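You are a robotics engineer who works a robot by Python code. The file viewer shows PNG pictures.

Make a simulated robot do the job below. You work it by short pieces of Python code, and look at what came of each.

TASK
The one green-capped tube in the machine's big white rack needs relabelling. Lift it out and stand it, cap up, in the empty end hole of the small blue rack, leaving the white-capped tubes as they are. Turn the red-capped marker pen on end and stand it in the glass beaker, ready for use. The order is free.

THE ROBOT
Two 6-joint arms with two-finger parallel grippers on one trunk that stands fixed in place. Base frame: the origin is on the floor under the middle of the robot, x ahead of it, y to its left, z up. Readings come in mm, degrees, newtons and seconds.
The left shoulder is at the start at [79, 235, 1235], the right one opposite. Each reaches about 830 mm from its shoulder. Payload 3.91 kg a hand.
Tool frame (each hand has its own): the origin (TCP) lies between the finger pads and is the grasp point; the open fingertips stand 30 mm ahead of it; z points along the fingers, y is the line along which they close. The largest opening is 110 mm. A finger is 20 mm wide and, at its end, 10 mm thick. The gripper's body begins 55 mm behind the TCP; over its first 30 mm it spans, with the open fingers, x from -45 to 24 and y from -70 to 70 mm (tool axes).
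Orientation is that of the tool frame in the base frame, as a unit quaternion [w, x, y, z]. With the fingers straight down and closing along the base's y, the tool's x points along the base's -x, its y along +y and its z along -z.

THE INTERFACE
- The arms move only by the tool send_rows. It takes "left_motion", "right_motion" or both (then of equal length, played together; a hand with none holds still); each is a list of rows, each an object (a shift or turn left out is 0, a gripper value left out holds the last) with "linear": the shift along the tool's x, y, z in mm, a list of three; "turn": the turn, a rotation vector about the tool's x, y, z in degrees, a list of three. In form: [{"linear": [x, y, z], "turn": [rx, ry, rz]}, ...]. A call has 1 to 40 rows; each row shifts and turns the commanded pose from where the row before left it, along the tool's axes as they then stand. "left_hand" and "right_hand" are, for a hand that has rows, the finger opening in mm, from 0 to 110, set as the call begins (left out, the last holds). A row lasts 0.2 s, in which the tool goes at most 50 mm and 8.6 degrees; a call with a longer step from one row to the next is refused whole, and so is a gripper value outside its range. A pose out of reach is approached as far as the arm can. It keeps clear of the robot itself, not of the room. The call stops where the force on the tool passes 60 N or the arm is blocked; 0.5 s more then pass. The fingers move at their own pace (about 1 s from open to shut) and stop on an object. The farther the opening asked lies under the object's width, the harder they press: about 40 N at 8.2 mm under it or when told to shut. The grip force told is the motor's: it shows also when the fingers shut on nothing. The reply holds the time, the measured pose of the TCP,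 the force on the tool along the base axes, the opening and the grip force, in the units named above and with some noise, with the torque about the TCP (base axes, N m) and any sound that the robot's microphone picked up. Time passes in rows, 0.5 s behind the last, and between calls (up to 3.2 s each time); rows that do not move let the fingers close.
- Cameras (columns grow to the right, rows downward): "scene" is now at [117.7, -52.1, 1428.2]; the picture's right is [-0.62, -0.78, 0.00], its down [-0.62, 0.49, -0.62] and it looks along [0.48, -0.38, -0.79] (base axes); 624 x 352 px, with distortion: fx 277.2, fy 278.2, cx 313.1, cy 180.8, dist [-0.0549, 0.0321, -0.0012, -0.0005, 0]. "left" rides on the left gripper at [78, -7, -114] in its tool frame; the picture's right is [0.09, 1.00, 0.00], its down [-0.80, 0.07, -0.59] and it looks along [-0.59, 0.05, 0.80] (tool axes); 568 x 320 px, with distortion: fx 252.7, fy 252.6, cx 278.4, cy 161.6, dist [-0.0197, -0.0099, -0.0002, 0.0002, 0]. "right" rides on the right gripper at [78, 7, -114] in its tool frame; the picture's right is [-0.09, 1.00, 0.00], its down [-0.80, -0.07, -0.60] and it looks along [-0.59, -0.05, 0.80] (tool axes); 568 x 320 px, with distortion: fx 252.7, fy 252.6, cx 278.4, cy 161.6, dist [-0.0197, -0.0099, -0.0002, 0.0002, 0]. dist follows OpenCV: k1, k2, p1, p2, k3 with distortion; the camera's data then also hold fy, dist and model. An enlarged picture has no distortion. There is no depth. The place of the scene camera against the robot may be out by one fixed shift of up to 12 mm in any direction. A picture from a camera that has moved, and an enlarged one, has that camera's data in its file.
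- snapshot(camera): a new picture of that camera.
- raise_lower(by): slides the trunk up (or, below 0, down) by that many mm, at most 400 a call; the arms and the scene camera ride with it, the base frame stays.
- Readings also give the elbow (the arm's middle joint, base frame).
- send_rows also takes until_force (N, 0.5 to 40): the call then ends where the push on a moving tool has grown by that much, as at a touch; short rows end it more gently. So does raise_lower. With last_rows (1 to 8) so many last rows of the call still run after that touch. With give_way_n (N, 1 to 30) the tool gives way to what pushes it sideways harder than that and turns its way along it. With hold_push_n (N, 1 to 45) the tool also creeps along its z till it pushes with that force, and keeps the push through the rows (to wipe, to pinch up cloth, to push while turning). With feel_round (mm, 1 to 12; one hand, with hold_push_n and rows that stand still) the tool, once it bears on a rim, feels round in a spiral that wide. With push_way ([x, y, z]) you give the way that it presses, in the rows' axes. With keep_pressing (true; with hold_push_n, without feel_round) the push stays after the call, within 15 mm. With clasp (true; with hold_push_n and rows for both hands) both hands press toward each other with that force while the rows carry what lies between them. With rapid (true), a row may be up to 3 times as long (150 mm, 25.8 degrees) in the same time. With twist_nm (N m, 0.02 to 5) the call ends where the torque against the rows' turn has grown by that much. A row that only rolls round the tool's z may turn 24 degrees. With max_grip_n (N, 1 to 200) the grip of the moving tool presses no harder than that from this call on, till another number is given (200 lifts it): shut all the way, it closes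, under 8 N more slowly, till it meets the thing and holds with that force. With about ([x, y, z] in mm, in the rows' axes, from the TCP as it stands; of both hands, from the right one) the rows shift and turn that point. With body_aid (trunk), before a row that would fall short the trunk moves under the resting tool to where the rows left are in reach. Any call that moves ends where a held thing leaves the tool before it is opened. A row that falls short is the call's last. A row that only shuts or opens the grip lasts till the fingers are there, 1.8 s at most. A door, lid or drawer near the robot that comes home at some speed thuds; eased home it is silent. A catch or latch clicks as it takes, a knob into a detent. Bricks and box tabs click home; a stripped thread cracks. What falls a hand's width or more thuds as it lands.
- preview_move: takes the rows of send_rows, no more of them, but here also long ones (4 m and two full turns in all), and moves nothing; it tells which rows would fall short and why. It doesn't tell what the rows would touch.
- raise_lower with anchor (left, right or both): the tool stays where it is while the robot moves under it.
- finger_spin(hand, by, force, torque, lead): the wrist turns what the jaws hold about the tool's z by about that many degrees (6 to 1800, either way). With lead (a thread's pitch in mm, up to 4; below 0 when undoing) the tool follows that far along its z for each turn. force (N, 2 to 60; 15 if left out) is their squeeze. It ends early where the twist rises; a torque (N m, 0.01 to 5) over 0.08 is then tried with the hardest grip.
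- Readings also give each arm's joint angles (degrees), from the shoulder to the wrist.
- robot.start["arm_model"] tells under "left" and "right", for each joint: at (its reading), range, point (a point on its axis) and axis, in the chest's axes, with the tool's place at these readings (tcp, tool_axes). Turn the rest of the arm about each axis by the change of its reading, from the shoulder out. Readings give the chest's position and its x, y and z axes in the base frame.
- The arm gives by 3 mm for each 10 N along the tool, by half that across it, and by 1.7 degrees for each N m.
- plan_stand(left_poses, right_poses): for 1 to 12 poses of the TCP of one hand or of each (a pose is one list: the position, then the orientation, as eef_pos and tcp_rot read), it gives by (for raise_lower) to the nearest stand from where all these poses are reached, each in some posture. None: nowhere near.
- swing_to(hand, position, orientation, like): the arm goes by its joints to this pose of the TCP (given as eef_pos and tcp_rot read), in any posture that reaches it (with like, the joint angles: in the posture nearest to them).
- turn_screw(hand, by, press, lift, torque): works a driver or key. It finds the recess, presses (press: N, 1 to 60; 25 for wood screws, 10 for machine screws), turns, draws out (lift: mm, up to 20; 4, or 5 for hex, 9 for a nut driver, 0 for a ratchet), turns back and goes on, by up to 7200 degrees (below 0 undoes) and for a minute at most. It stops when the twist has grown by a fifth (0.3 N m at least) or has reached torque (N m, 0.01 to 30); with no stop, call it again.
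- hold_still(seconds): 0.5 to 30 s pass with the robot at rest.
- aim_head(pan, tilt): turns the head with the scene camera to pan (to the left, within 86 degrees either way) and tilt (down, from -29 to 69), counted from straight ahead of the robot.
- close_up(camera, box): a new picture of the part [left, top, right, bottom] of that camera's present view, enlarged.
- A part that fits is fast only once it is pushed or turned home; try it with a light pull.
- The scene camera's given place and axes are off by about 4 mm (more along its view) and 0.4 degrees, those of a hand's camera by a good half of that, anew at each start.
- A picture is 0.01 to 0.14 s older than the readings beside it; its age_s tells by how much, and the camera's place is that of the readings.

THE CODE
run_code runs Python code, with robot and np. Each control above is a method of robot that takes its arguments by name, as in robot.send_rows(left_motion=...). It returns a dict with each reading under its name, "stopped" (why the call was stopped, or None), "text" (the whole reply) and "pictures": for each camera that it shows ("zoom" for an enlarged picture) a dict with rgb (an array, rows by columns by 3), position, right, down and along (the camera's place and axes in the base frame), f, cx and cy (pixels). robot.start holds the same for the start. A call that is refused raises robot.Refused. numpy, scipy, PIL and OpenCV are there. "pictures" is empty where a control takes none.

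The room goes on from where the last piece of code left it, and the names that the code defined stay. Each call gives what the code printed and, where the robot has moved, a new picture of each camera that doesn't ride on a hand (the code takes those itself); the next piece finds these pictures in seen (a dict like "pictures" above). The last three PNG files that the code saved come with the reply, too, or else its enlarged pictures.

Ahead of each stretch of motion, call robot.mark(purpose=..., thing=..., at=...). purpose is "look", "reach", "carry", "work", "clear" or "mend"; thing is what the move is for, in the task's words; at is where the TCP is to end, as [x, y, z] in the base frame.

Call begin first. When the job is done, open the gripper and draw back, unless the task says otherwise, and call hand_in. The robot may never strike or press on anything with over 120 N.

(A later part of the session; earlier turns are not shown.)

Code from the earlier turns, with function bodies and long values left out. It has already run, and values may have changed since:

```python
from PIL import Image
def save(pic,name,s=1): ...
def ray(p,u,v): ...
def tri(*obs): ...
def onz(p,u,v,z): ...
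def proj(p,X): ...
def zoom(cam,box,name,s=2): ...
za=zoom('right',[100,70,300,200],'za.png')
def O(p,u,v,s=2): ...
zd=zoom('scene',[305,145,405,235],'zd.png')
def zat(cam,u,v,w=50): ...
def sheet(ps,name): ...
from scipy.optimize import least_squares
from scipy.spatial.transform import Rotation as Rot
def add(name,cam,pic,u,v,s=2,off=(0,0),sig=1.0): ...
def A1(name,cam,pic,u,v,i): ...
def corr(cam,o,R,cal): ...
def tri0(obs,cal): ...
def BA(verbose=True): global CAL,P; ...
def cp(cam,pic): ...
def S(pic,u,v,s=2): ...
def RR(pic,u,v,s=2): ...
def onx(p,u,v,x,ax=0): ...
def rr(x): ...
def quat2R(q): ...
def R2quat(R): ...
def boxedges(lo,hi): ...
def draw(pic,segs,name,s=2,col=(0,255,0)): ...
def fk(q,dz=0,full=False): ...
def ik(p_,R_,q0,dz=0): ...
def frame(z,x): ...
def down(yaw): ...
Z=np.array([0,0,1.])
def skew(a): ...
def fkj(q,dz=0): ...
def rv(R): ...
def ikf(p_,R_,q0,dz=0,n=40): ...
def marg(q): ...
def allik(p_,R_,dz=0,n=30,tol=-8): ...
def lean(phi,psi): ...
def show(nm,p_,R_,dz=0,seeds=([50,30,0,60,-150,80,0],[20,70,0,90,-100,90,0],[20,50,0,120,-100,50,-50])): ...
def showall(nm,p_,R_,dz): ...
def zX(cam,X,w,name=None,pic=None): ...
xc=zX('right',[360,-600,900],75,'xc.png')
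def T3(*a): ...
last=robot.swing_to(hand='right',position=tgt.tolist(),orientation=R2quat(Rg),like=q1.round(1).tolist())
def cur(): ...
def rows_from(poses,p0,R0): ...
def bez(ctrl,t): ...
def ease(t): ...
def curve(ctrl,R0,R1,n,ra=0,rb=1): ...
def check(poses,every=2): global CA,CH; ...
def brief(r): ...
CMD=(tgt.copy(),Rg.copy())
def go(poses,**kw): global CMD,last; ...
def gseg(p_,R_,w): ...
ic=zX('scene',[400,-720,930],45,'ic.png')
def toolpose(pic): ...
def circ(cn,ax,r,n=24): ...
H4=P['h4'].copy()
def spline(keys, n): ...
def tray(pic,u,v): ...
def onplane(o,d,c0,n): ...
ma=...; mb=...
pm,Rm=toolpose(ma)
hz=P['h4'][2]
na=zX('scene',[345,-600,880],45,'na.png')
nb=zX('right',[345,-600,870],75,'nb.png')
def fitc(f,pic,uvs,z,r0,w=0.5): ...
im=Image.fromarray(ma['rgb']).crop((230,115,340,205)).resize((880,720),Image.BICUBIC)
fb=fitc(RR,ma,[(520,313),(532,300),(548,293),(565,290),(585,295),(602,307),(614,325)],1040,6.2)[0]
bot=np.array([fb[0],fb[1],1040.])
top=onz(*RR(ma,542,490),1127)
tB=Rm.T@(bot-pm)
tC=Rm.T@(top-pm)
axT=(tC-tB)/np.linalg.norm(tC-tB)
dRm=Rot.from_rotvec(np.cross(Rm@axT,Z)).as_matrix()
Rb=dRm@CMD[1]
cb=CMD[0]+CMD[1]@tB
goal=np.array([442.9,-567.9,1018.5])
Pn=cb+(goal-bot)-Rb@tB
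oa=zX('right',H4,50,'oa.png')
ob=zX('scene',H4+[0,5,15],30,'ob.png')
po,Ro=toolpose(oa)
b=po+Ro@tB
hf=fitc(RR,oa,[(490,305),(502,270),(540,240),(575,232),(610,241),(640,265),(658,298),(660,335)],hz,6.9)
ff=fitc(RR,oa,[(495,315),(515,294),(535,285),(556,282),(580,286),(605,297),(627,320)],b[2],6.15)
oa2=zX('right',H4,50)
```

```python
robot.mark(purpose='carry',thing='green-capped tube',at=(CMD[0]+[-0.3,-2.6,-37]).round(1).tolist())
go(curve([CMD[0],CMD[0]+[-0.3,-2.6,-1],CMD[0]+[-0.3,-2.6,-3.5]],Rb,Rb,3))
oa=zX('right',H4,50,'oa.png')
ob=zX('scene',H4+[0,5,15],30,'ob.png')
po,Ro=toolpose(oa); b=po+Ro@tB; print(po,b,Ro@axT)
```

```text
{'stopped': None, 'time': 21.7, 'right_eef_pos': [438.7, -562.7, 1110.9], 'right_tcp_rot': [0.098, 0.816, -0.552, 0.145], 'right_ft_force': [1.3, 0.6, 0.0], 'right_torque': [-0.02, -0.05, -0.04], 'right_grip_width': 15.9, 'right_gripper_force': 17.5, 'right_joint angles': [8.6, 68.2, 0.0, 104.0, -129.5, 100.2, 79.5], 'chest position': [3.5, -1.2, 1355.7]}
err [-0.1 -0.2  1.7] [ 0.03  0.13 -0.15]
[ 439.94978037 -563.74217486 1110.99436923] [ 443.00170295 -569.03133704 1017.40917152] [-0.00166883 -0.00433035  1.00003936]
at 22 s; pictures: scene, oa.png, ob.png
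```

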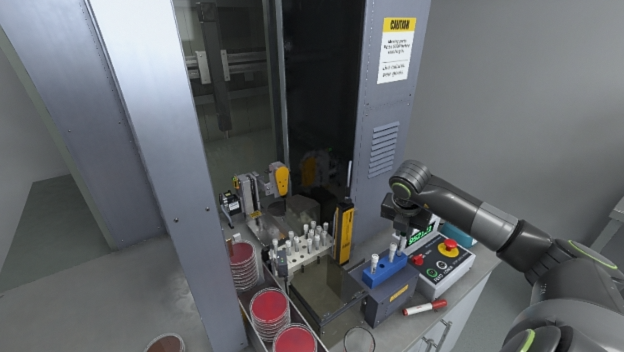

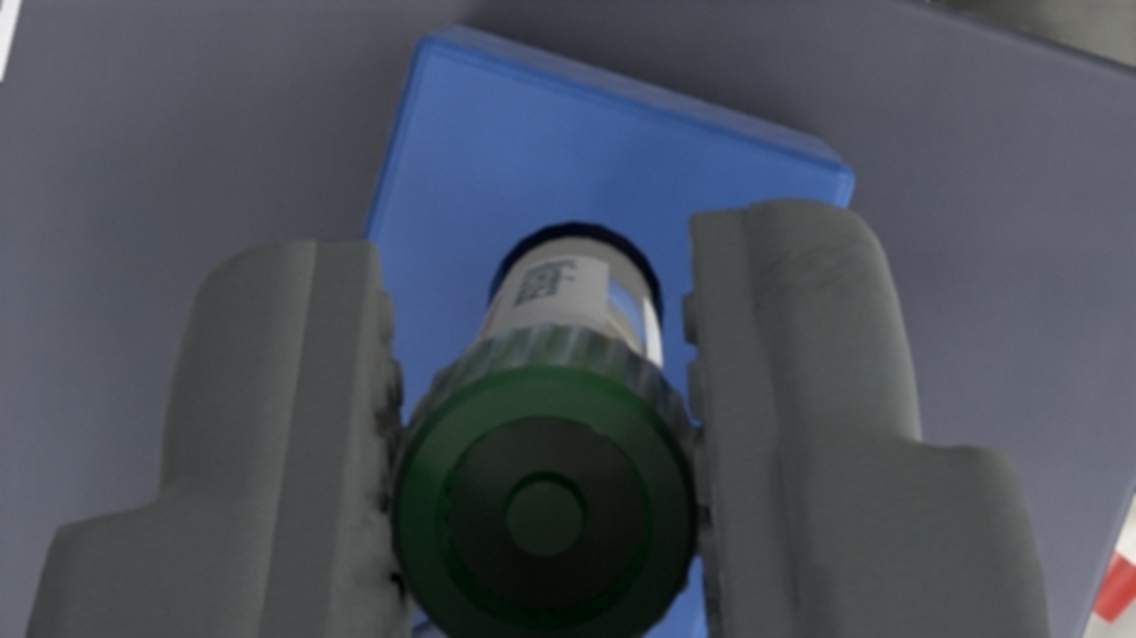

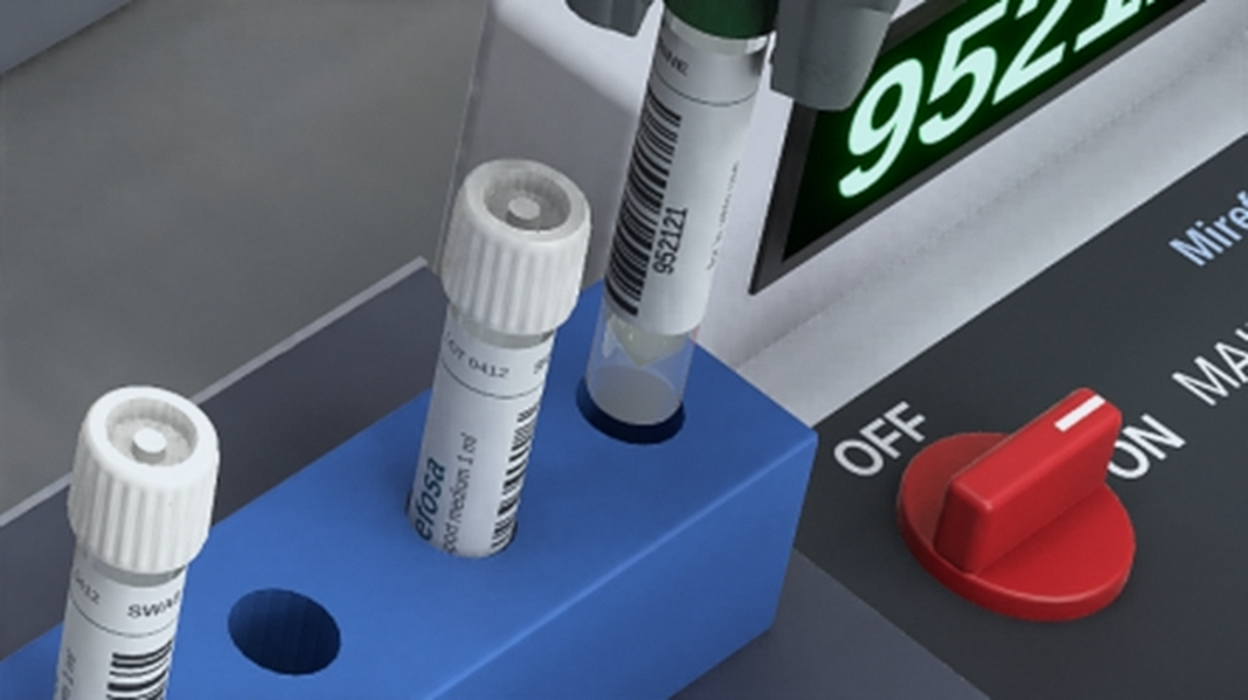

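```python
p0=CMD[0].copy()
robot.mark(purpose='carry',thing='green-capped tube',at=(p0-[0,0,35]).round(1).tolist())
dzs=np.cumsum([1.5,2,3,4,4,4,4,4,3,2,1.5,1,1])
go([(p0-[0,0,d],Rb) for d in dzs],until_force=4)
print(last['text'][-300:])
oa=zX('right',H4,70,'oa.png')
ob=zX('scene',H4+[0,10,35],40,'ob.png')
po,Ro=toolpose(oa); b=po+Ro@tB; print(po,b,po+Ro@tC)
```

```text
{'stopped': "stopped in row 13 (right hand): the force on the tool changed by as much as was asked; the commanded pose now lies on the row's line, as far along as the tool got", 'time': 25.1, 'right_eef_pos': [438.2, -561.9, 1077.1], 'right_tcp_rot': [0.098, 0.815, -0.552, 0.145], 'right_ft_force': [0.1, 0.3, 0.8], 'right_torque': [-0.04, -0.04, 0.0], 'right_grip_width': 15.9, 'right_gripper_force': 17.3, 'right_joint angles': [6.8, 63.9, 0.0, 102.8, -134.3, 98.2, 78.0], 'chest position': [3.3, -1.0, 1355.6]}
err [0. 0. 0.] [0. 0. 0.]
position: [3.3, -1.0, 1355.6]
chest axes: [[1.0, 0.0, -0.0024], [0.0, 1.0, 0.0008], [0.0024, -0.0008, 1.0]]
head pan, tilt: [-36.0, 31.0]
stopped in row 13 (right hand): the force on the tool changed by as much as was asked; the commanded pose now lies on the row's line, as far along as the tool got
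[ 439.35636544 -561.62485185 1076.9822304 ] [ 442.52889649 -566.89125351  983.39293731] [ 442.27988212 -567.28508168 1070.42444291]
at 25 s; pictures: scene, oa.png, ob.png
```

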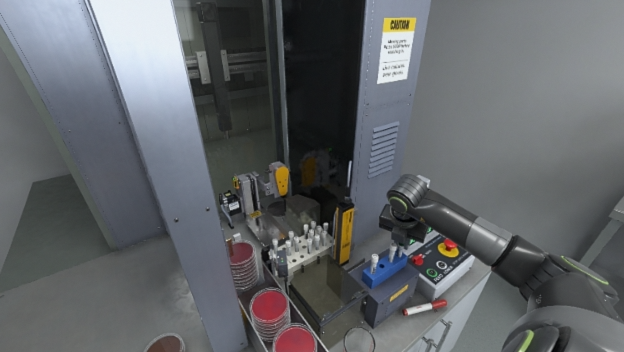

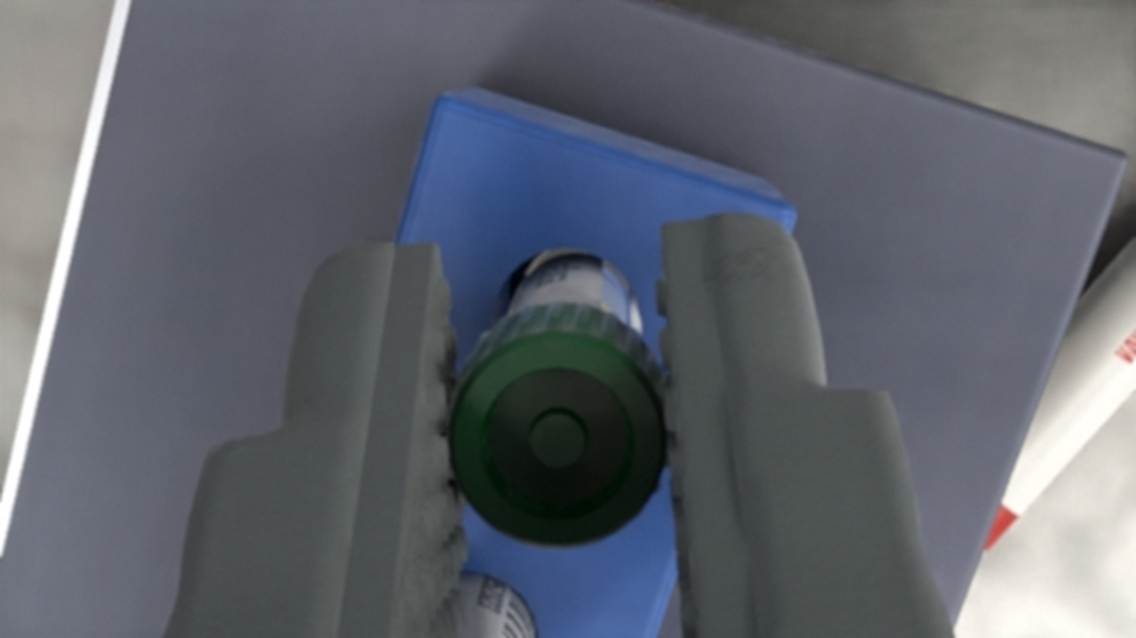

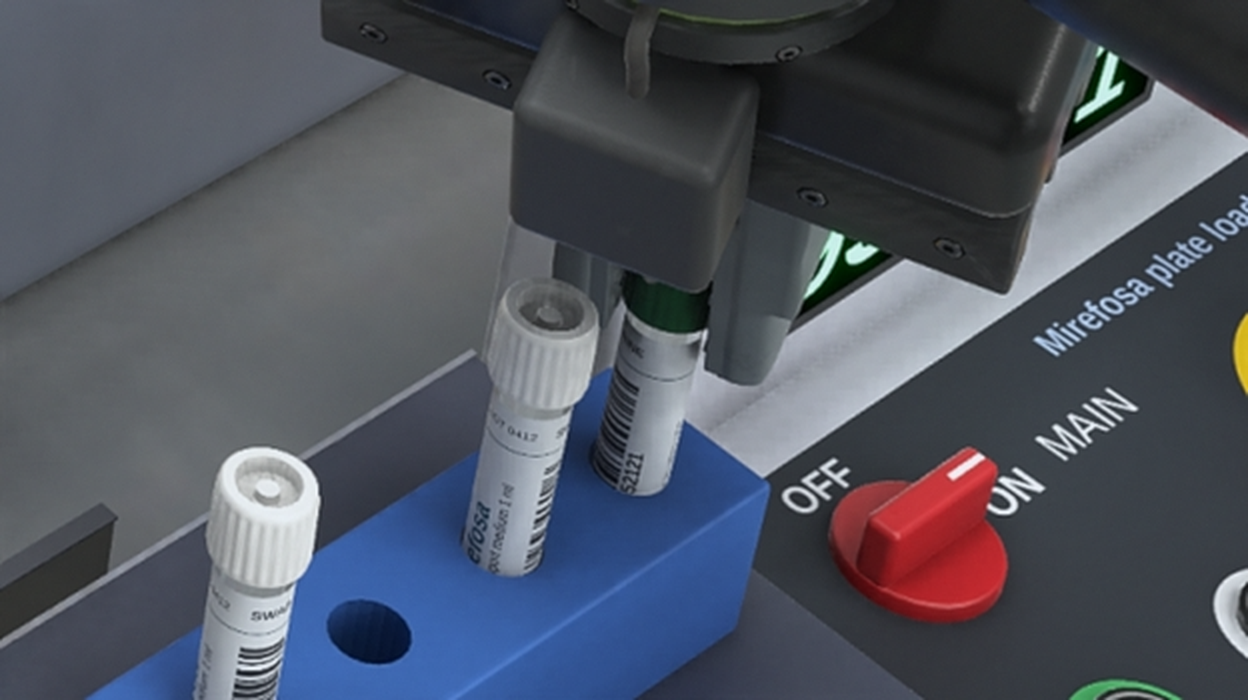

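```python
for k,uv in {'txt':(537,394),'ts2':(765,445),'pans':(765,269),'bs4':(421,246),'bs2':(43,334),'lab':(142,314),'butt':(330,461),'plc':(758,95)}.items(): add(k,'scene',na,*uv)
for k,uv in {'txt':(515,428),'ts2':(707,267),'plc':(698,110)}.items(): add(k,'right',nb,*uv)
add('plc','right',xc,413,340);add('plc','right',za,186,310);add('plc','scene',ic,600,676)
BA(['txt','ts2','pans','plc','butt','mbc','bs4','bs1','feed','ptc','sw'])
zt=863.3; zc_=zt+8.3
print('hand pen edges',[onz(*RR(nb,u,v),zc_) for u,v in [(612,240),(671,291),(408,584),(440,428),(622,228),(680,283),(790,44),(840,85)]])
print('scene pen edges',[onz(*S(na,u,v),zc_) for u,v in [(358,409),(386,495),(686,330),(718,414),(330,461),(870,287),(900,330),(918,335)]])
print('panel base',[onz(*S(na,u,v),zt) for u,v in [(485,152),(600,240),(690,313),(728,312),(900,165),(1080,3)]])
print('panel top edge',[onz(*RR(nb,u,v),919) for u,v in [(720,178),(790,15),(200,0)]])
print('box base',[onz(*S(na,u,v),zt) for u,v in [(441,268),(5,615)]])
s=least_squares(rr,[340,-340,970,33]); print('beaker',s.x.round(1),np.round(s.fun,1)); BK=s.x
bk=zat('scene',358,325,45); 
draw(cp('scene',zd),circ(BK[:3],Z,BK[3])+circ(np.r_[BK[:2],zt],Z,BK[3]-1),'zd2.png')
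draw(cp('scene',bk),circ(BK[:3],Z,BK[3]),'bk.png')
# finger outline in the tool frame (front face x=+10)
for u,v in [(440,245),(340,250),(305,290),(283,428),(212,447),(170,630),(663,225),(780,222),(826,387),(888,392),(955,630)]:
    o,d=tray(oa,u,v); print((u,v),onplane(o,d,np.array([10,0,0.]),np.array([1.,0,0])).round(1))
draw(cp('scene',ob),gseg(po,Ro,16),'ob.png')
```

```text
cost 102.11905834781552 n 252 table 862.9 {'scene': array([ 0.05,  1.03,  5.63,  0.07, -0.54, -0.26]), 'left': array([-0.44,  0.02, -0.79,  0.08, -0.03, -0.07]), 'right': array([-1.29,  0.59, -3.05, -0.07,  0.04,  0.11]), 'sh': array([-4.63,  4.81,  2.12])}
ts2 [ 318.8 -619.2  862.5] [0.4 0.5 1.7] [0.6, 0.4, 1.0, 0.3, 0.1]
pans [ 340.  -645.2  876. ] [1.  2.  2.8] [1.7, 0.5, 0.8, 0.3]
bs1 [ 386.  -450.7  879.5] [1.  1.1 2.6] [1.0, 0.1, 1.0, 0.2]
sw [ 438.  -681.1  948.8] [1.3 2.1 2.6] [0.2, 0.3, 1.0, 0.6, 0.3]
mbc [ 386.6 -599.2  975.8] [0.4 0.4 1.6] [0.1, 0.8, 0.4, 0.1]
feed [ 384.6 -669.5  929.5] [0.7 1.  2. ] [1.2, 1.1, 0.8, 0.9]
ptc [ 344.6 -634.5  921.6] [1.6 2.5 3.6] [0.5, 1.0, 0.4]
bs4 [ 386.2 -587.   878.6] [1.2 1.9 3.3] [0.1, 0.1, 0.1]
txt [ 349.1 -577.3  879.4] [0.4 0.4 1.7] [0.2, 1.0, 1.2, 0.1, 0.3, 0.2]
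butt [ 367.8 -535.7  869.4] [1.  1.8 2.9] [0.1, 0.1, 0.3, 0.1]
plc [ 351.1 -639.7  927.2] [0.4 0.5 1.6] [0.5, 0.2, 0.4, 0.6, 0.4]
hand pen edges [array([ 342.1, -618.1,  871.6]), array([ 326.9, -612.3,  871.6]), array([ 356.6, -539.3,  871.6]), array([ 361.9, -572.5,  871.6]), array([ 341.1, -620.9,  871.6]), array([ 325.7, -614.3,  871.6]), array([ 323. , -662.7,  871.6]), array([ 310.6, -658.6,  871.6])]
scene pen edges [array([ 371.4, -548.7,  871.6]), array([ 355.4, -537.5,  871.6]), array([ 342.3, -621.9,  871.6]), array([ 326.4, -610. ,  871.6]), array([ 367.1, -534.2,  871.6]), array([ 325.3, -664. ,  871.6]), array([ 315.4, -659.7,  871.6]), array([ 312.5, -661.8,  871.6])]
panel base [array([ 399. , -630.9,  863.3]), array([ 369.5, -632.5,  863.3]), array([ 346.7, -632.9,  863.3]), array([ 342. , -639.9,  863.3]), array([ 341.7, -705.5,  863.3]), array([ 342.6, -782.3,  863.3])]
panel top edge [array([ 340.8, -631.2,  919. ]), array([ 340. , -659.5,  919. ]), array([ 437.8, -632.4,  919. ])]
box base [array([ 385.6, -597.5,  863.3]), array([ 386.2, -458.2,  863.3])]
beaker [ 349.7 -338.7  957.1   34.2] [ 0.7 -0.1 -0.5  0.8 -0.1  0.9 -0.6 -0.4  0.7 -0.3 -0.4 -0.4  0.1  0.4 -1.   0.2]
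(440, 245) [10.  -9.2 28.6]
(340, 250) [ 10.  -17.1  29.2]
(305, 290) [ 10.  -19.2  22.8]
(283, 428) [ 10.  -18.8   2.3]
(212, 447) [ 10.  -23.4   0.5]
(170, 630) [ 10.  -23.1 -20.3]
(663, 225) [10.   8.2 28.8]
(780, 222) [10.  17.2 27.6]
(826, 387) [10.  17.9  1.9]
(888, 392) [10.  21.9  0.6]
(955, 630) [ 10.  22. -26.]
at 25 s; pictures: zd2.png, bk.png, ob.png
```

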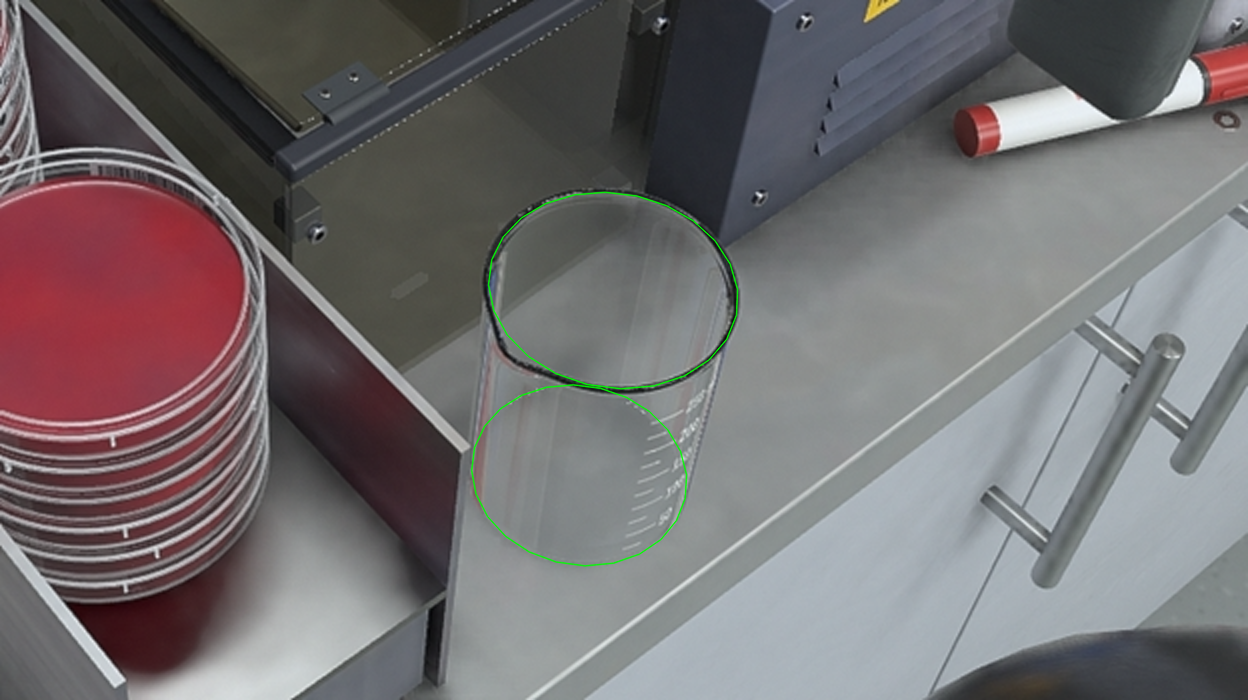

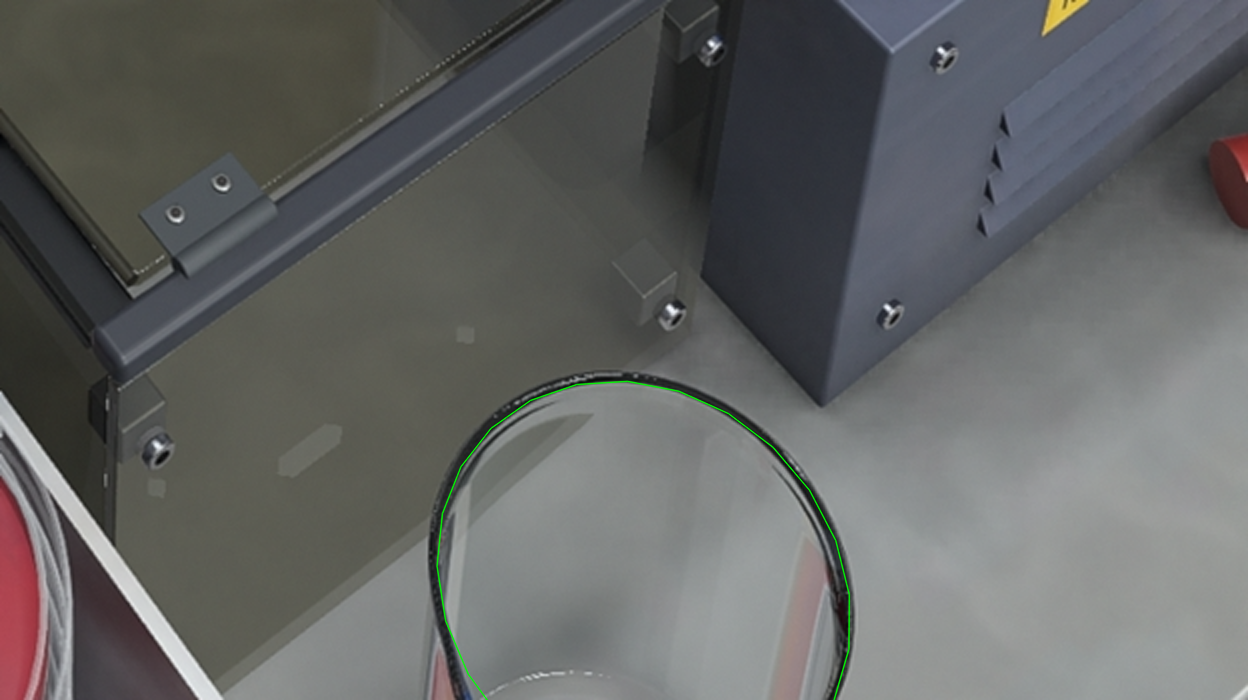

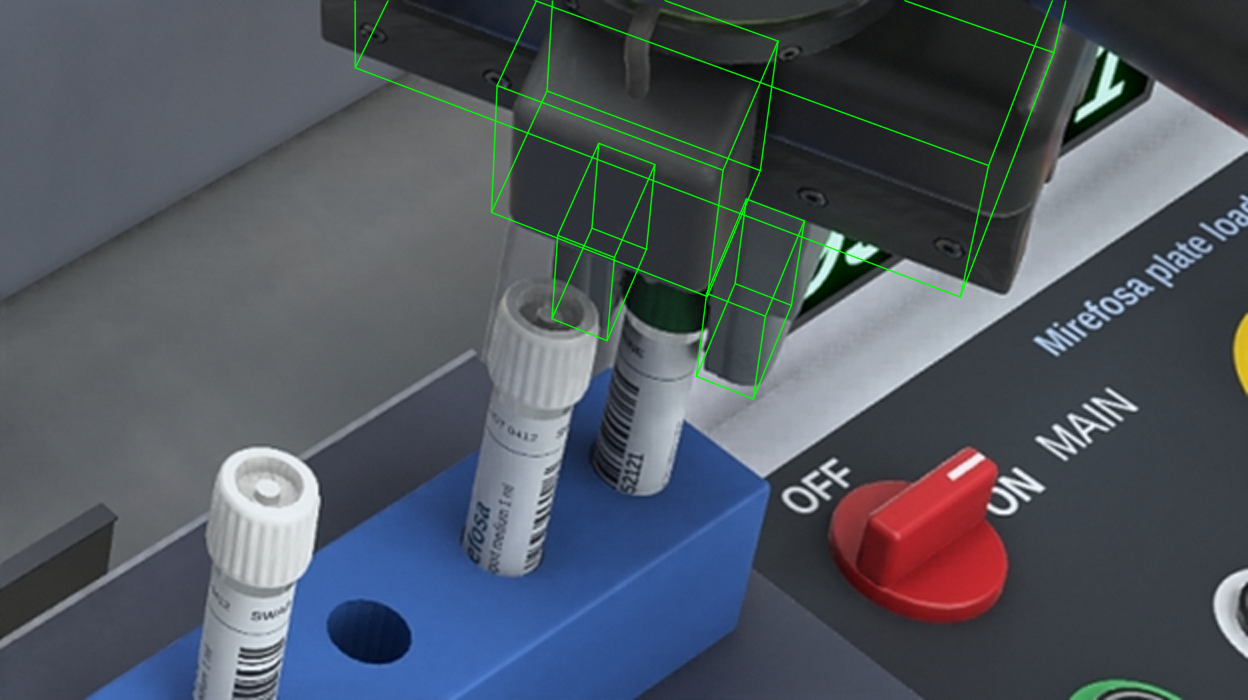

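```python
butt=np.array([367.3,-534.5,871.3]); c=np.array([334.5-367.3,-615.2+534.5,0]); c/=np.linalg.norm(c); nn=np.array([-c[1],c[0],0]); print(c,nn)
def gpts(w):
    B=[((-10,w/2,1),(10,w/2+10,30)),((-10,w/2,-55),(10,w/2+14.5,1)),((-12,w/2,-55),(12,w/2+15,-42))]
    B+=[((lo[0],-hi[1],lo[2]),(hi[0],-lo[1],hi[2])) for lo,hi in B]
    B+=[((-24,-56,-95),(24,56,-55)),((-46,-17,-108),(-24,17,-68)),((-35,-35,-200),(35,35,-95)),((60,-15,-140),(105,29,-98))]
    return np.array([a+(b-a)*t for lo,hi in B for a,b in boxedges(lo,hi) for t in np.linspace(0,1,int(np.linalg.norm(b-a)/1.5)+2)])
ENV={'panel':((340.5,-850,860),(500,-631.5,927.5)),'box':((386,-599.2,860),(495,-438,976)),'blue':((424,-586,975),(462,-448,1014)),'tubes':((433,-578,1010),(453,-456,1072)),'guard':((410,-425,860),(580,-275,996)),'chute':((325,-278,860),(700,-150,965)),'dishes':((360,-255,860),(560,-160,1003)),'switch':((420,-690,920),(455,-650,951)),'estop':((390,-815,920),(435,-770,970)),'table':((302,-1000,0),(1000,400,863))}
def bd(Q,lo,hi):
    d=np.maximum(np.array(lo)-Q,Q-np.array(hi)); return (np.linalg.norm(np.maximum(d,0),axis=1)+np.minimum(d.max(1),0)).min()
def clr(p_,R_,G): 
    Q=p_+G@R_.T; return {k:round(bd(Q,*v),1) for k,v in ENV.items()}
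def pengrasp(s_,al,be=0,depth=23):
    a=np.radians(al);b=np.radians(be); R_=frame(-(Z*np.cos(b)-nn*np.sin(b))*np.cos(a)-c*np.sin(a),c)
    return butt+s_*c-depth*R_[:,2],R_
G26=gpts(26); G22=gpts(22)
def penpts(bt,ax):
    u=np.cross(ax,[1,0.3,0.1]);u/=np.linalg.norm(u);v=np.cross(ax,u)
    return np.array([bt+ax*s_+(8.2 if s_<88 else 9)*(u*np.cos(t)+v*np.sin(t)) for s_ in np.linspace(0,136,69) for t in np.linspace(0,2*np.pi,16,endpoint=False)])
def bkd(Q):
    r_=np.abs(np.hypot(Q[:,0]-BK[0],Q[:,1]-BK[1])-34.3); dz_=np.maximum(Q[:,2]-957.5,0); return (np.hypot(r_,dz_)-1.5).min()
for al in (0,5,10,15):
    best=max(((min(clr(*pengrasp(s_,al),G26)[k] for k in('panel','box')),s_) for s_ in np.arange(55,90,0.5)))
    s_=best[1]; out=[]
    for ga in (10,15,20,25):
        R_=lean(90-al-ga,55); h=np.array([np.cos(np.radians(55)),np.sin(np.radians(55)),0]); ax=Z*np.cos(np.radians(ga))+h*np.sin(np.radians(ga))
        Q0=np.vstack([-23*R_[:,2]+G22@R_.T,penpts(-s_*ax,ax)]); low=penpts(-s_*ax,ax)[:,2].min(); res=[]
        for x0 in range(6,23):
            for z_ in np.arange(985,925,-1.):
                if bkd(Q0+np.r_[BK[:2],z_]+x0*h)<3.5: break
            res.append((round(z_+1+low-866,1),x0,z_+1))
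        out.append((ga,min(res)))
    print(al,best,clr(*pengrasp(s_,al),G26)['table'],[(g,tuple(map(float,o))) for g,o in out])
```

```text
[-0.376531   -0.92640402  0.        ] [ 0.92640402 -0.376531    0.        ]
0 (np.float64(3.2), np.float64(80.0)) 1.3 [(10, (20.8, 11.0, 967.0)), (15, (18.6, 12.0, 964.0)), (20, (17.0, 13.0, 961.0)), (25, (17.0, 12.0, 959.0))]
5 (np.float64(4.0), np.float64(74.0)) 0.5 [(10, (23.7, 12.0, 964.0)), (15, (21.4, 13.0, 961.0)), (20, (20.7, 11.0, 959.0)), (25, (20.5, 10.0, 957.0))]
10 (np.float64(5.0), np.float64(68.0)) -0.3 [(10, (26.6, 13.0, 961.0)), (15, (25.2, 11.0, 959.0)), (20, (24.3, 10.0, 957.0)), (25, (23.9, 9.0, 955.0))]
15 (np.float64(5.0), np.float64(61.0)) -1.0 [(10, (31.5, 11.0, 959.0)), (15, (30.0, 10.0, 957.0)), (20, (28.9, 9.0, 955.0)), (25, (29.3, 7.0, 954.0))]
at 25 s; pictures: none, as the robot has not moved
```

```python
CMD=(np.r_[p0[:2],1077.0],Rb); print(CMD[0])
Pp,Rp=pengrasp(80,0,0,23.7); print(Pp)
psiP=np.degrees(np.arctan2(c[1],c[0]))
hovP=Pp+[0,0,72]
dR=Rot.from_matrix(lean(20,-68).T@Rb).as_rotvec(); print(np.degrees(dR))
K=spline([[*CMD[0],20,-68],[438.5,-563,1105,20,-68],[425,-572,1122,18,-72],[385,-594,1108,12,-84],[350,-606,1060,4,-102],[Pp[0],Pp[1],1005,0,psiP],[*hovP,0,psiP]],15)
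poses=[(k[:3],lean(k[3],k[4])@Rot.from_rotvec(dR*(1-(i+1)/len(K))).as_matrix()) for i,k in enumerate(K)]
check(poses,1)
for p_,R_ in poses:
    d=clr(p_,R_,G26); k=min(d,key=d.get); print(k,d[k],end='; ')
print(robot.preview_move(right_motion=rows_from(poses,*CMD))['text'])
```

```text
[ 438.82978872 -562.48183667 1077.        ]
[ 337.1775199  -608.61232146  895.        ]
[0.11441765 0.22388728 0.04014965]
[ 439. -563. 1083.] [   7.   64.  102. -134.   99.   78.] 0.0 marg 16 elbow [ 132. -549. 1207.]
[ 439. -563. 1098.] [   8.   66.  103. -132.   99.   78.] 0.0 marg 16 elbow [ 134. -554. 1219.]
[ 434. -566. 1116.] [   8.   70.  104. -127.  100.   81.] 0.0 marg 15 elbow [ 131. -563. 1240.]
[ 419. -576. 1121.] [   5.   75.  103. -121.   97.   85.] 0.0 marg 18 elbow [ 119. -572. 1265.]
[ 402. -586. 1116.] [   1.   79.  102. -116.   93.   90.] 0.0 marg 22 elbow [ 105. -579. 1287.]
[ 386. -593. 1109.] [  -3.   82.  101. -111.   89.   94.] 0.0 marg 26 elbow [  93. -582. 1306.]
[ 374. -598. 1099.] [  -7.   84.   99. -107.   86.   97.] 0.0 marg 29 elbow [  85. -584. 1316.]
[ 363. -602. 1084.] [ -10.   84.   98. -104.   83.  101.] 0.0 marg 32 elbow [  77. -584. 1319.]
[ 353. -605. 1068.] [ -12.   84.   96. -102.   80.  104.] 0.0 marg 35 elbow [  71. -584. 1315.]
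[ 346. -607. 1051.] [ -13.   82.   94. -102.   79.  106.] 0.0 marg 36 elbow [  66. -582. 1305.]
[ 340. -608. 1031.] [ -14.   79.   92. -102.   77.  109.] 0.0 marg 38 elbow [  61. -580. 1291.]
[ 337. -609. 1009.] [ -14.   76.   90. -104.   77.  109.] 0.0 marg 38 elbow [  57. -575. 1269.]
[ 337. -609.  988.] [ -12.   72.   88. -108.   78.  108.] 0.0 marg 37 elbow [  57. -567. 1245.]
[ 337. -609.  973.] [ -11.   69.   87. -110.   78.  106.] 0.0 marg 37 elbow [  58. -562. 1229.]
[ 337. -609.  967.] [ -11.   68.   86. -111.   78.  106.] 0.0 marg 37 elbow [  59. -560. 1224.]
tubes -3.9; tubes -2.2; tubes 12.5; tubes 17.8; tubes 15.6; tubes 26.5; tubes 38.9; tubes 46.6; tubes 53.1; tubes 44.5; box 33.3; box 25.5; box 24.7; panel 16.1; panel 10.7; every row is in reach
at 25 s; pictures: scene
```

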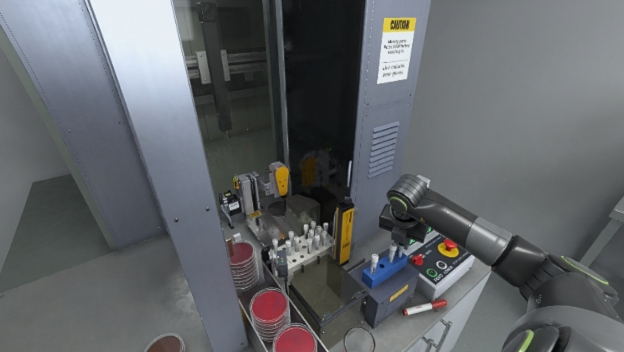

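```python
robot.mark(purpose='clear',thing='green-capped tube',at=[438.5,-563,1110])
go([(CMD[0].copy(),Rb)],right_hand=26)
if last['right_grip_width']>22:
    robot.mark(purpose='reach',thing='red-capped marker pen',at=Pp.round(1).tolist())
    go(poses)
    h4=robot.snapshot(camera='right')['pictures']['right']; save(h4,'h4.png',2)
    qa=zX('right',[345,-605,885],90,'qa.png',h4)
    qb=zX('scene',[385,-575,960],65,'qb.png')
```

```text
{'stopped': None, 'time': 25.9, 'right_eef_pos': [438.7, -562.1, 1076.9], 'right_tcp_rot': [0.098, 0.816, -0.552, 0.145], 'right_ft_force': [0.7, 0.3, -0.5], 'right_torque': [0.01, 0.0, -0.01], 'right_grip_width': 25.7, 'right_gripper_force': 0.1, 'right_joint angles': [6.9, 63.8, 0.0, 102.7, -134.3, 98.3, 77.9], 'chest position': [3.4, -1.2, 1355.7]}
err [-0.1  0.4 -0.1] [ 0.03  0.13 -0.15]
{'stopped': None, 'time': 29.1, 'right_eef_pos': [336.9, -609.4, 967.7], 'right_tcp_rot': [-0.001, -0.558, 0.83, 0.0], 'right_ft_force': [-0.1, -0.2, 0.4], 'right_torque': [0.04, -0.01, 0.0], 'right_grip_width': 25.7, 'right_gripper_force': 0.1, 'right_joint angles': [-11.5, 68.5, 0.0, 86.9, -110.8, 77.7, 106.4], 'chest position': [2.8, -1.5, 1355.7]}
err [-0.3 -0.8  0.7] [-0.06  0.1  -0.06]
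at 29 s; pictures: scene, h4.png, qa.png, qb.png
```

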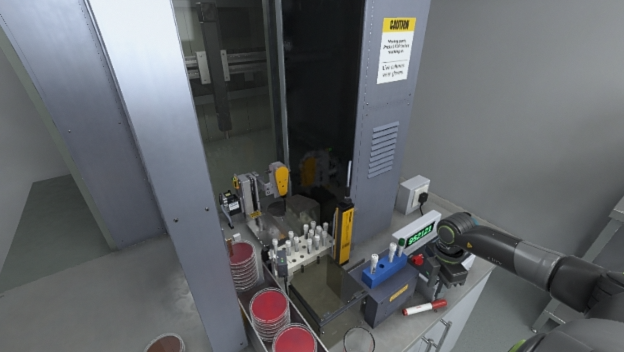

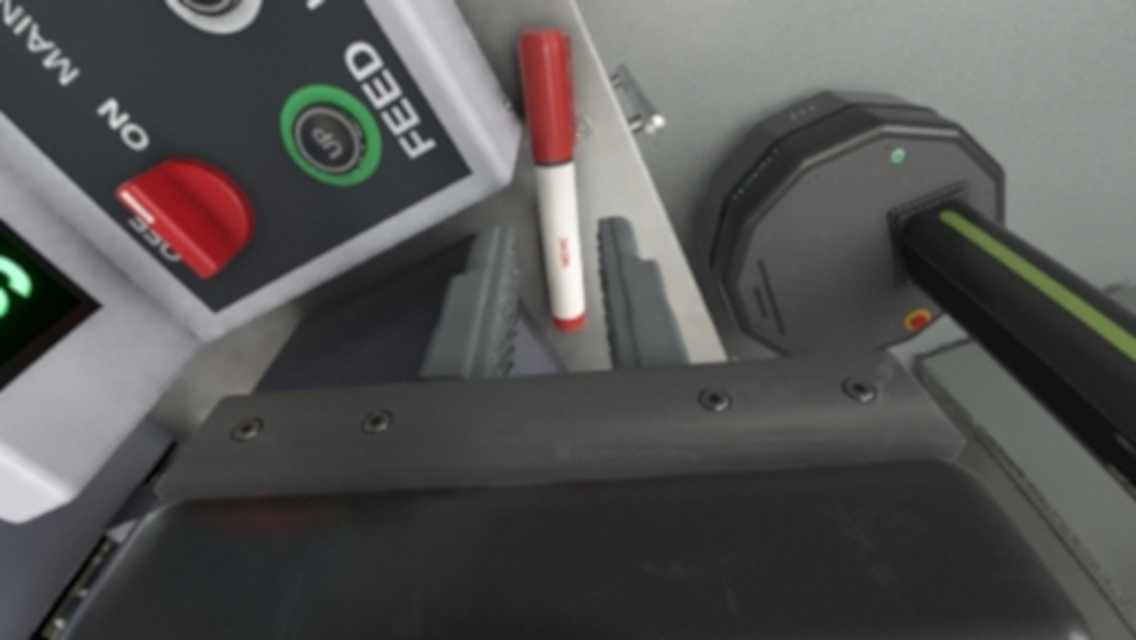

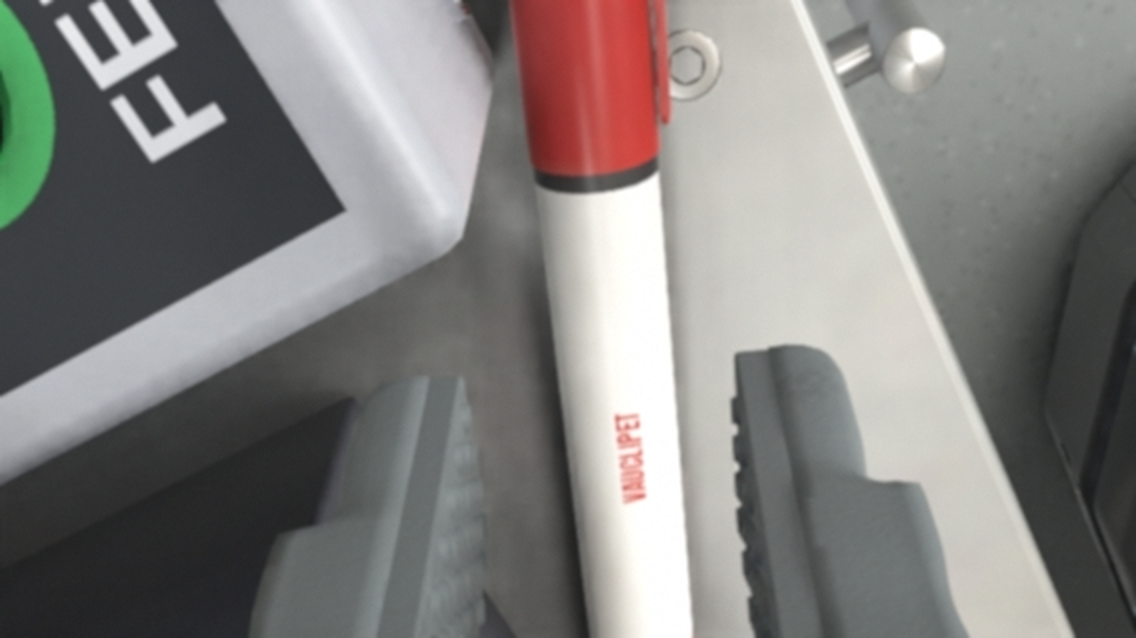

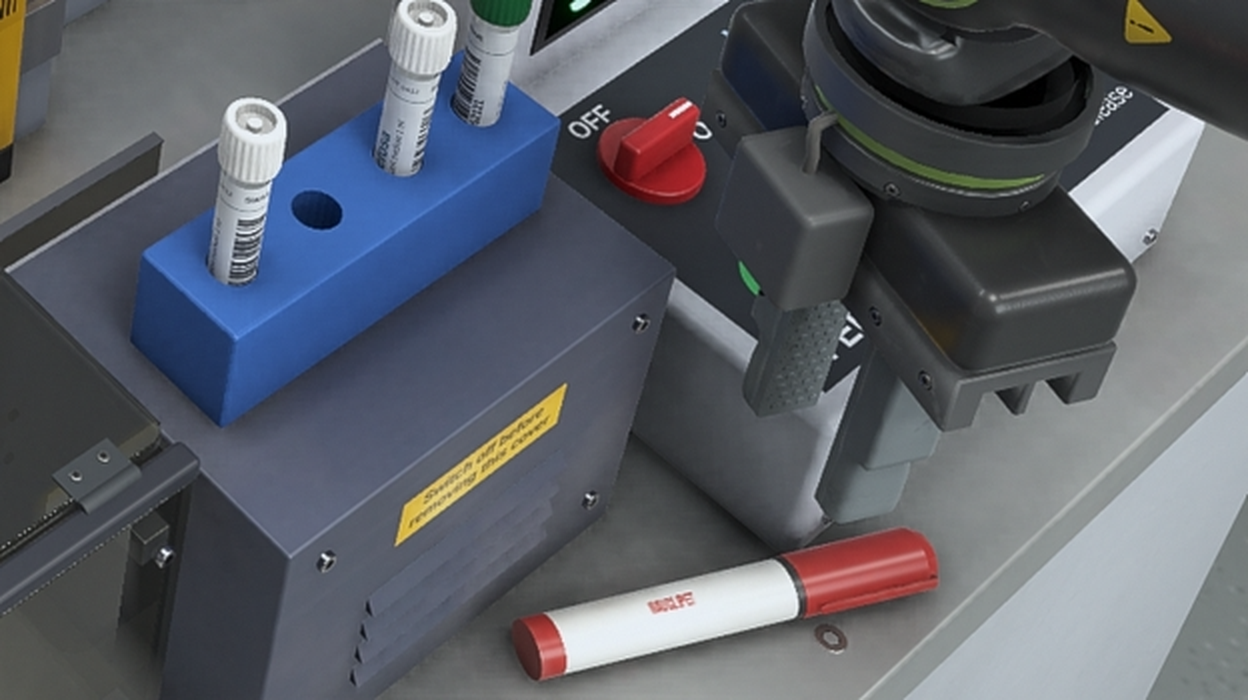

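```python
pq,Rq=toolpose(qa); print(pq,CMD[0])
print('plc',onz(*RR(qa,346,210),927.2),P['plc'].round(1),'ts2',onz(*RR(qa,687,65),862.8),P['ts2'].round(1),'txt',onz(*RR(qa,631,458),879.4),P['txt'].round(1))
def TT(X): return (Rq.T@(np.array(X)-pq)).round(1)
print('pen edges',[TT(onz(*RR(qa,u,v),871.3)) for u,v in [(537,187),(659,175),(588,620),(692,620)]])
print('pen ends',[TT(onz(*RR(h4,u,v),871.3)) for u,v in [(545,32),(570,322)]])
print('panel edge',[(onz(*RR(qa,u,v),924),TT(onz(*RR(qa,u,v),924))) for u,v in [(445,254),(300,325),(3,480)]])
print('box corner',TT(P['mbc']), onz(*RR(h4,475,235),863))
print('fingers',[onplane(*tray(qa,u,v),np.array([10,0,0.]),np.array([1.,0,0])).round(1) for u,v in [(463,377),(736,353),(281,536),(920,485)]])
print('tri',tri(RR(qa,687,65),RR(nb,707,267),S(na,765,445)),tri(RR(qa,346,210),RR(nb,698,110),S(na,758,95)))
# rail corner seen by the scene camera
for u,v in [(946,432),(1094,398),(1116,342),(961,380)]:
    print([TT(onz(*S(qb,u,v),pq[2]+dz_)) for dz_ in (55,70)])
```

```text
[ 336.13055356 -609.74456162  966.47971162] [ 337.1775199  -608.61232146  967.        ]
plc [ 350.  -641.9  927.2] [ 351.1 -639.7  927.2] ts2 [ 318.4 -621.9  862.8] [ 318.8 -619.2  862.5] txt [ 348.2 -580.1  879.4] [ 349.1 -577.3  879.4]
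pen edges [array([ 5.8, -9.4, 95.2]), array([ 5.9,  7.3, 95.2]), array([-65.7,  -9.2,  95. ]), array([-67.3,   7.6,  94.9])]
pen ends [array([55.3,  0.1, 95.4]), array([-77.6,  -0.5,  94.9])]
panel edge [(array([ 344.4, -632.4,  924. ]), array([ 17.7, -16.1,  42.6])), (array([ 362.4, -632.7,  924. ]), array([ 11.2, -32.9,  42.6])), (array([ 403.4, -632.6,  924. ]), array([ -4.4, -70.8,  42.7]))]
box corner [-28.8 -42.7  -9.3] [ 386.2 -600.4  863. ]
fingers [array([ 10. , -14.3,  29. ]), array([10. , 13.3, 29.2]), array([ 10. , -28.3,   0.4]), array([10. , 26.9,  0.4])]
tri (array([ 318.7, -620.3,  860.5]), [1.0, 1.1, 0.6]) (array([ 350.9, -640.7,  925.2]), [0.7, 0.8, 0.5])
[array([-20.4,  53. , -55.3]), array([-31.5,  62.1, -70.3])]
[array([ 23.7,  52.8, -55.1]), array([ 11.5,  61.8, -70.2])]
[array([ 41.7,  38.8, -55. ]), array([ 29. ,  48.2, -70.1])]
[array([ -6.4,  39.9, -55.2]), array([-17.8,  49.4, -70.3])]
at 29 s; pictures: none, as the robot has not moved
```

```python
p0=CMD[0].copy(); Pp2=np.r_[Pp[:2],894.5]-1.0*Rp[:,0]-0.4*Rp[:,1]
robot.mark(purpose='reach',thing='red-capped marker pen',at=Pp2.round(1).tolist())
zs=np.r_[np.linspace(p0[2],899,15)[1:],896.5,894.5]
poses=[(np.r_[p0[:2]+(Pp2[:2]-p0[:2])*min(1,(i+1)/2),z_],Rp) for i,z_ in enumerate(zs)]
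go(poses,until_force=5)
h5=robot.snapshot(camera='right')['pictures']['right']; save(h5,'h5.png',2)
ra=zX('right',[337,-609,875],80,'ra.png',h5)
rb=zX('scene',[350,-595,915],50,'rb.png')
```

```text
{'stopped': None, 'time': 32.7, 'right_eef_pos': [336.7, -608.8, 893.6], 'right_tcp_rot': [-0.001, -0.558, 0.83, -0.001], 'right_ft_force': [0.5, -0.2, -0.5], 'right_torque': [-0.01, 0.0, -0.01], 'right_grip_width': 25.7, 'right_gripper_force': 0.1, 'right_joint angles': [-7.0, 56.9, 0.0, 77.2, -121.2, 76.3, 99.4], 'chest position': [2.8, -1.3, 1355.7]}
err [-1.2 -1.  -0.9] [-0.16  0.03 -0.06]
at 33 s; pictures: scene, h5.png, ra.png, rb.png
```

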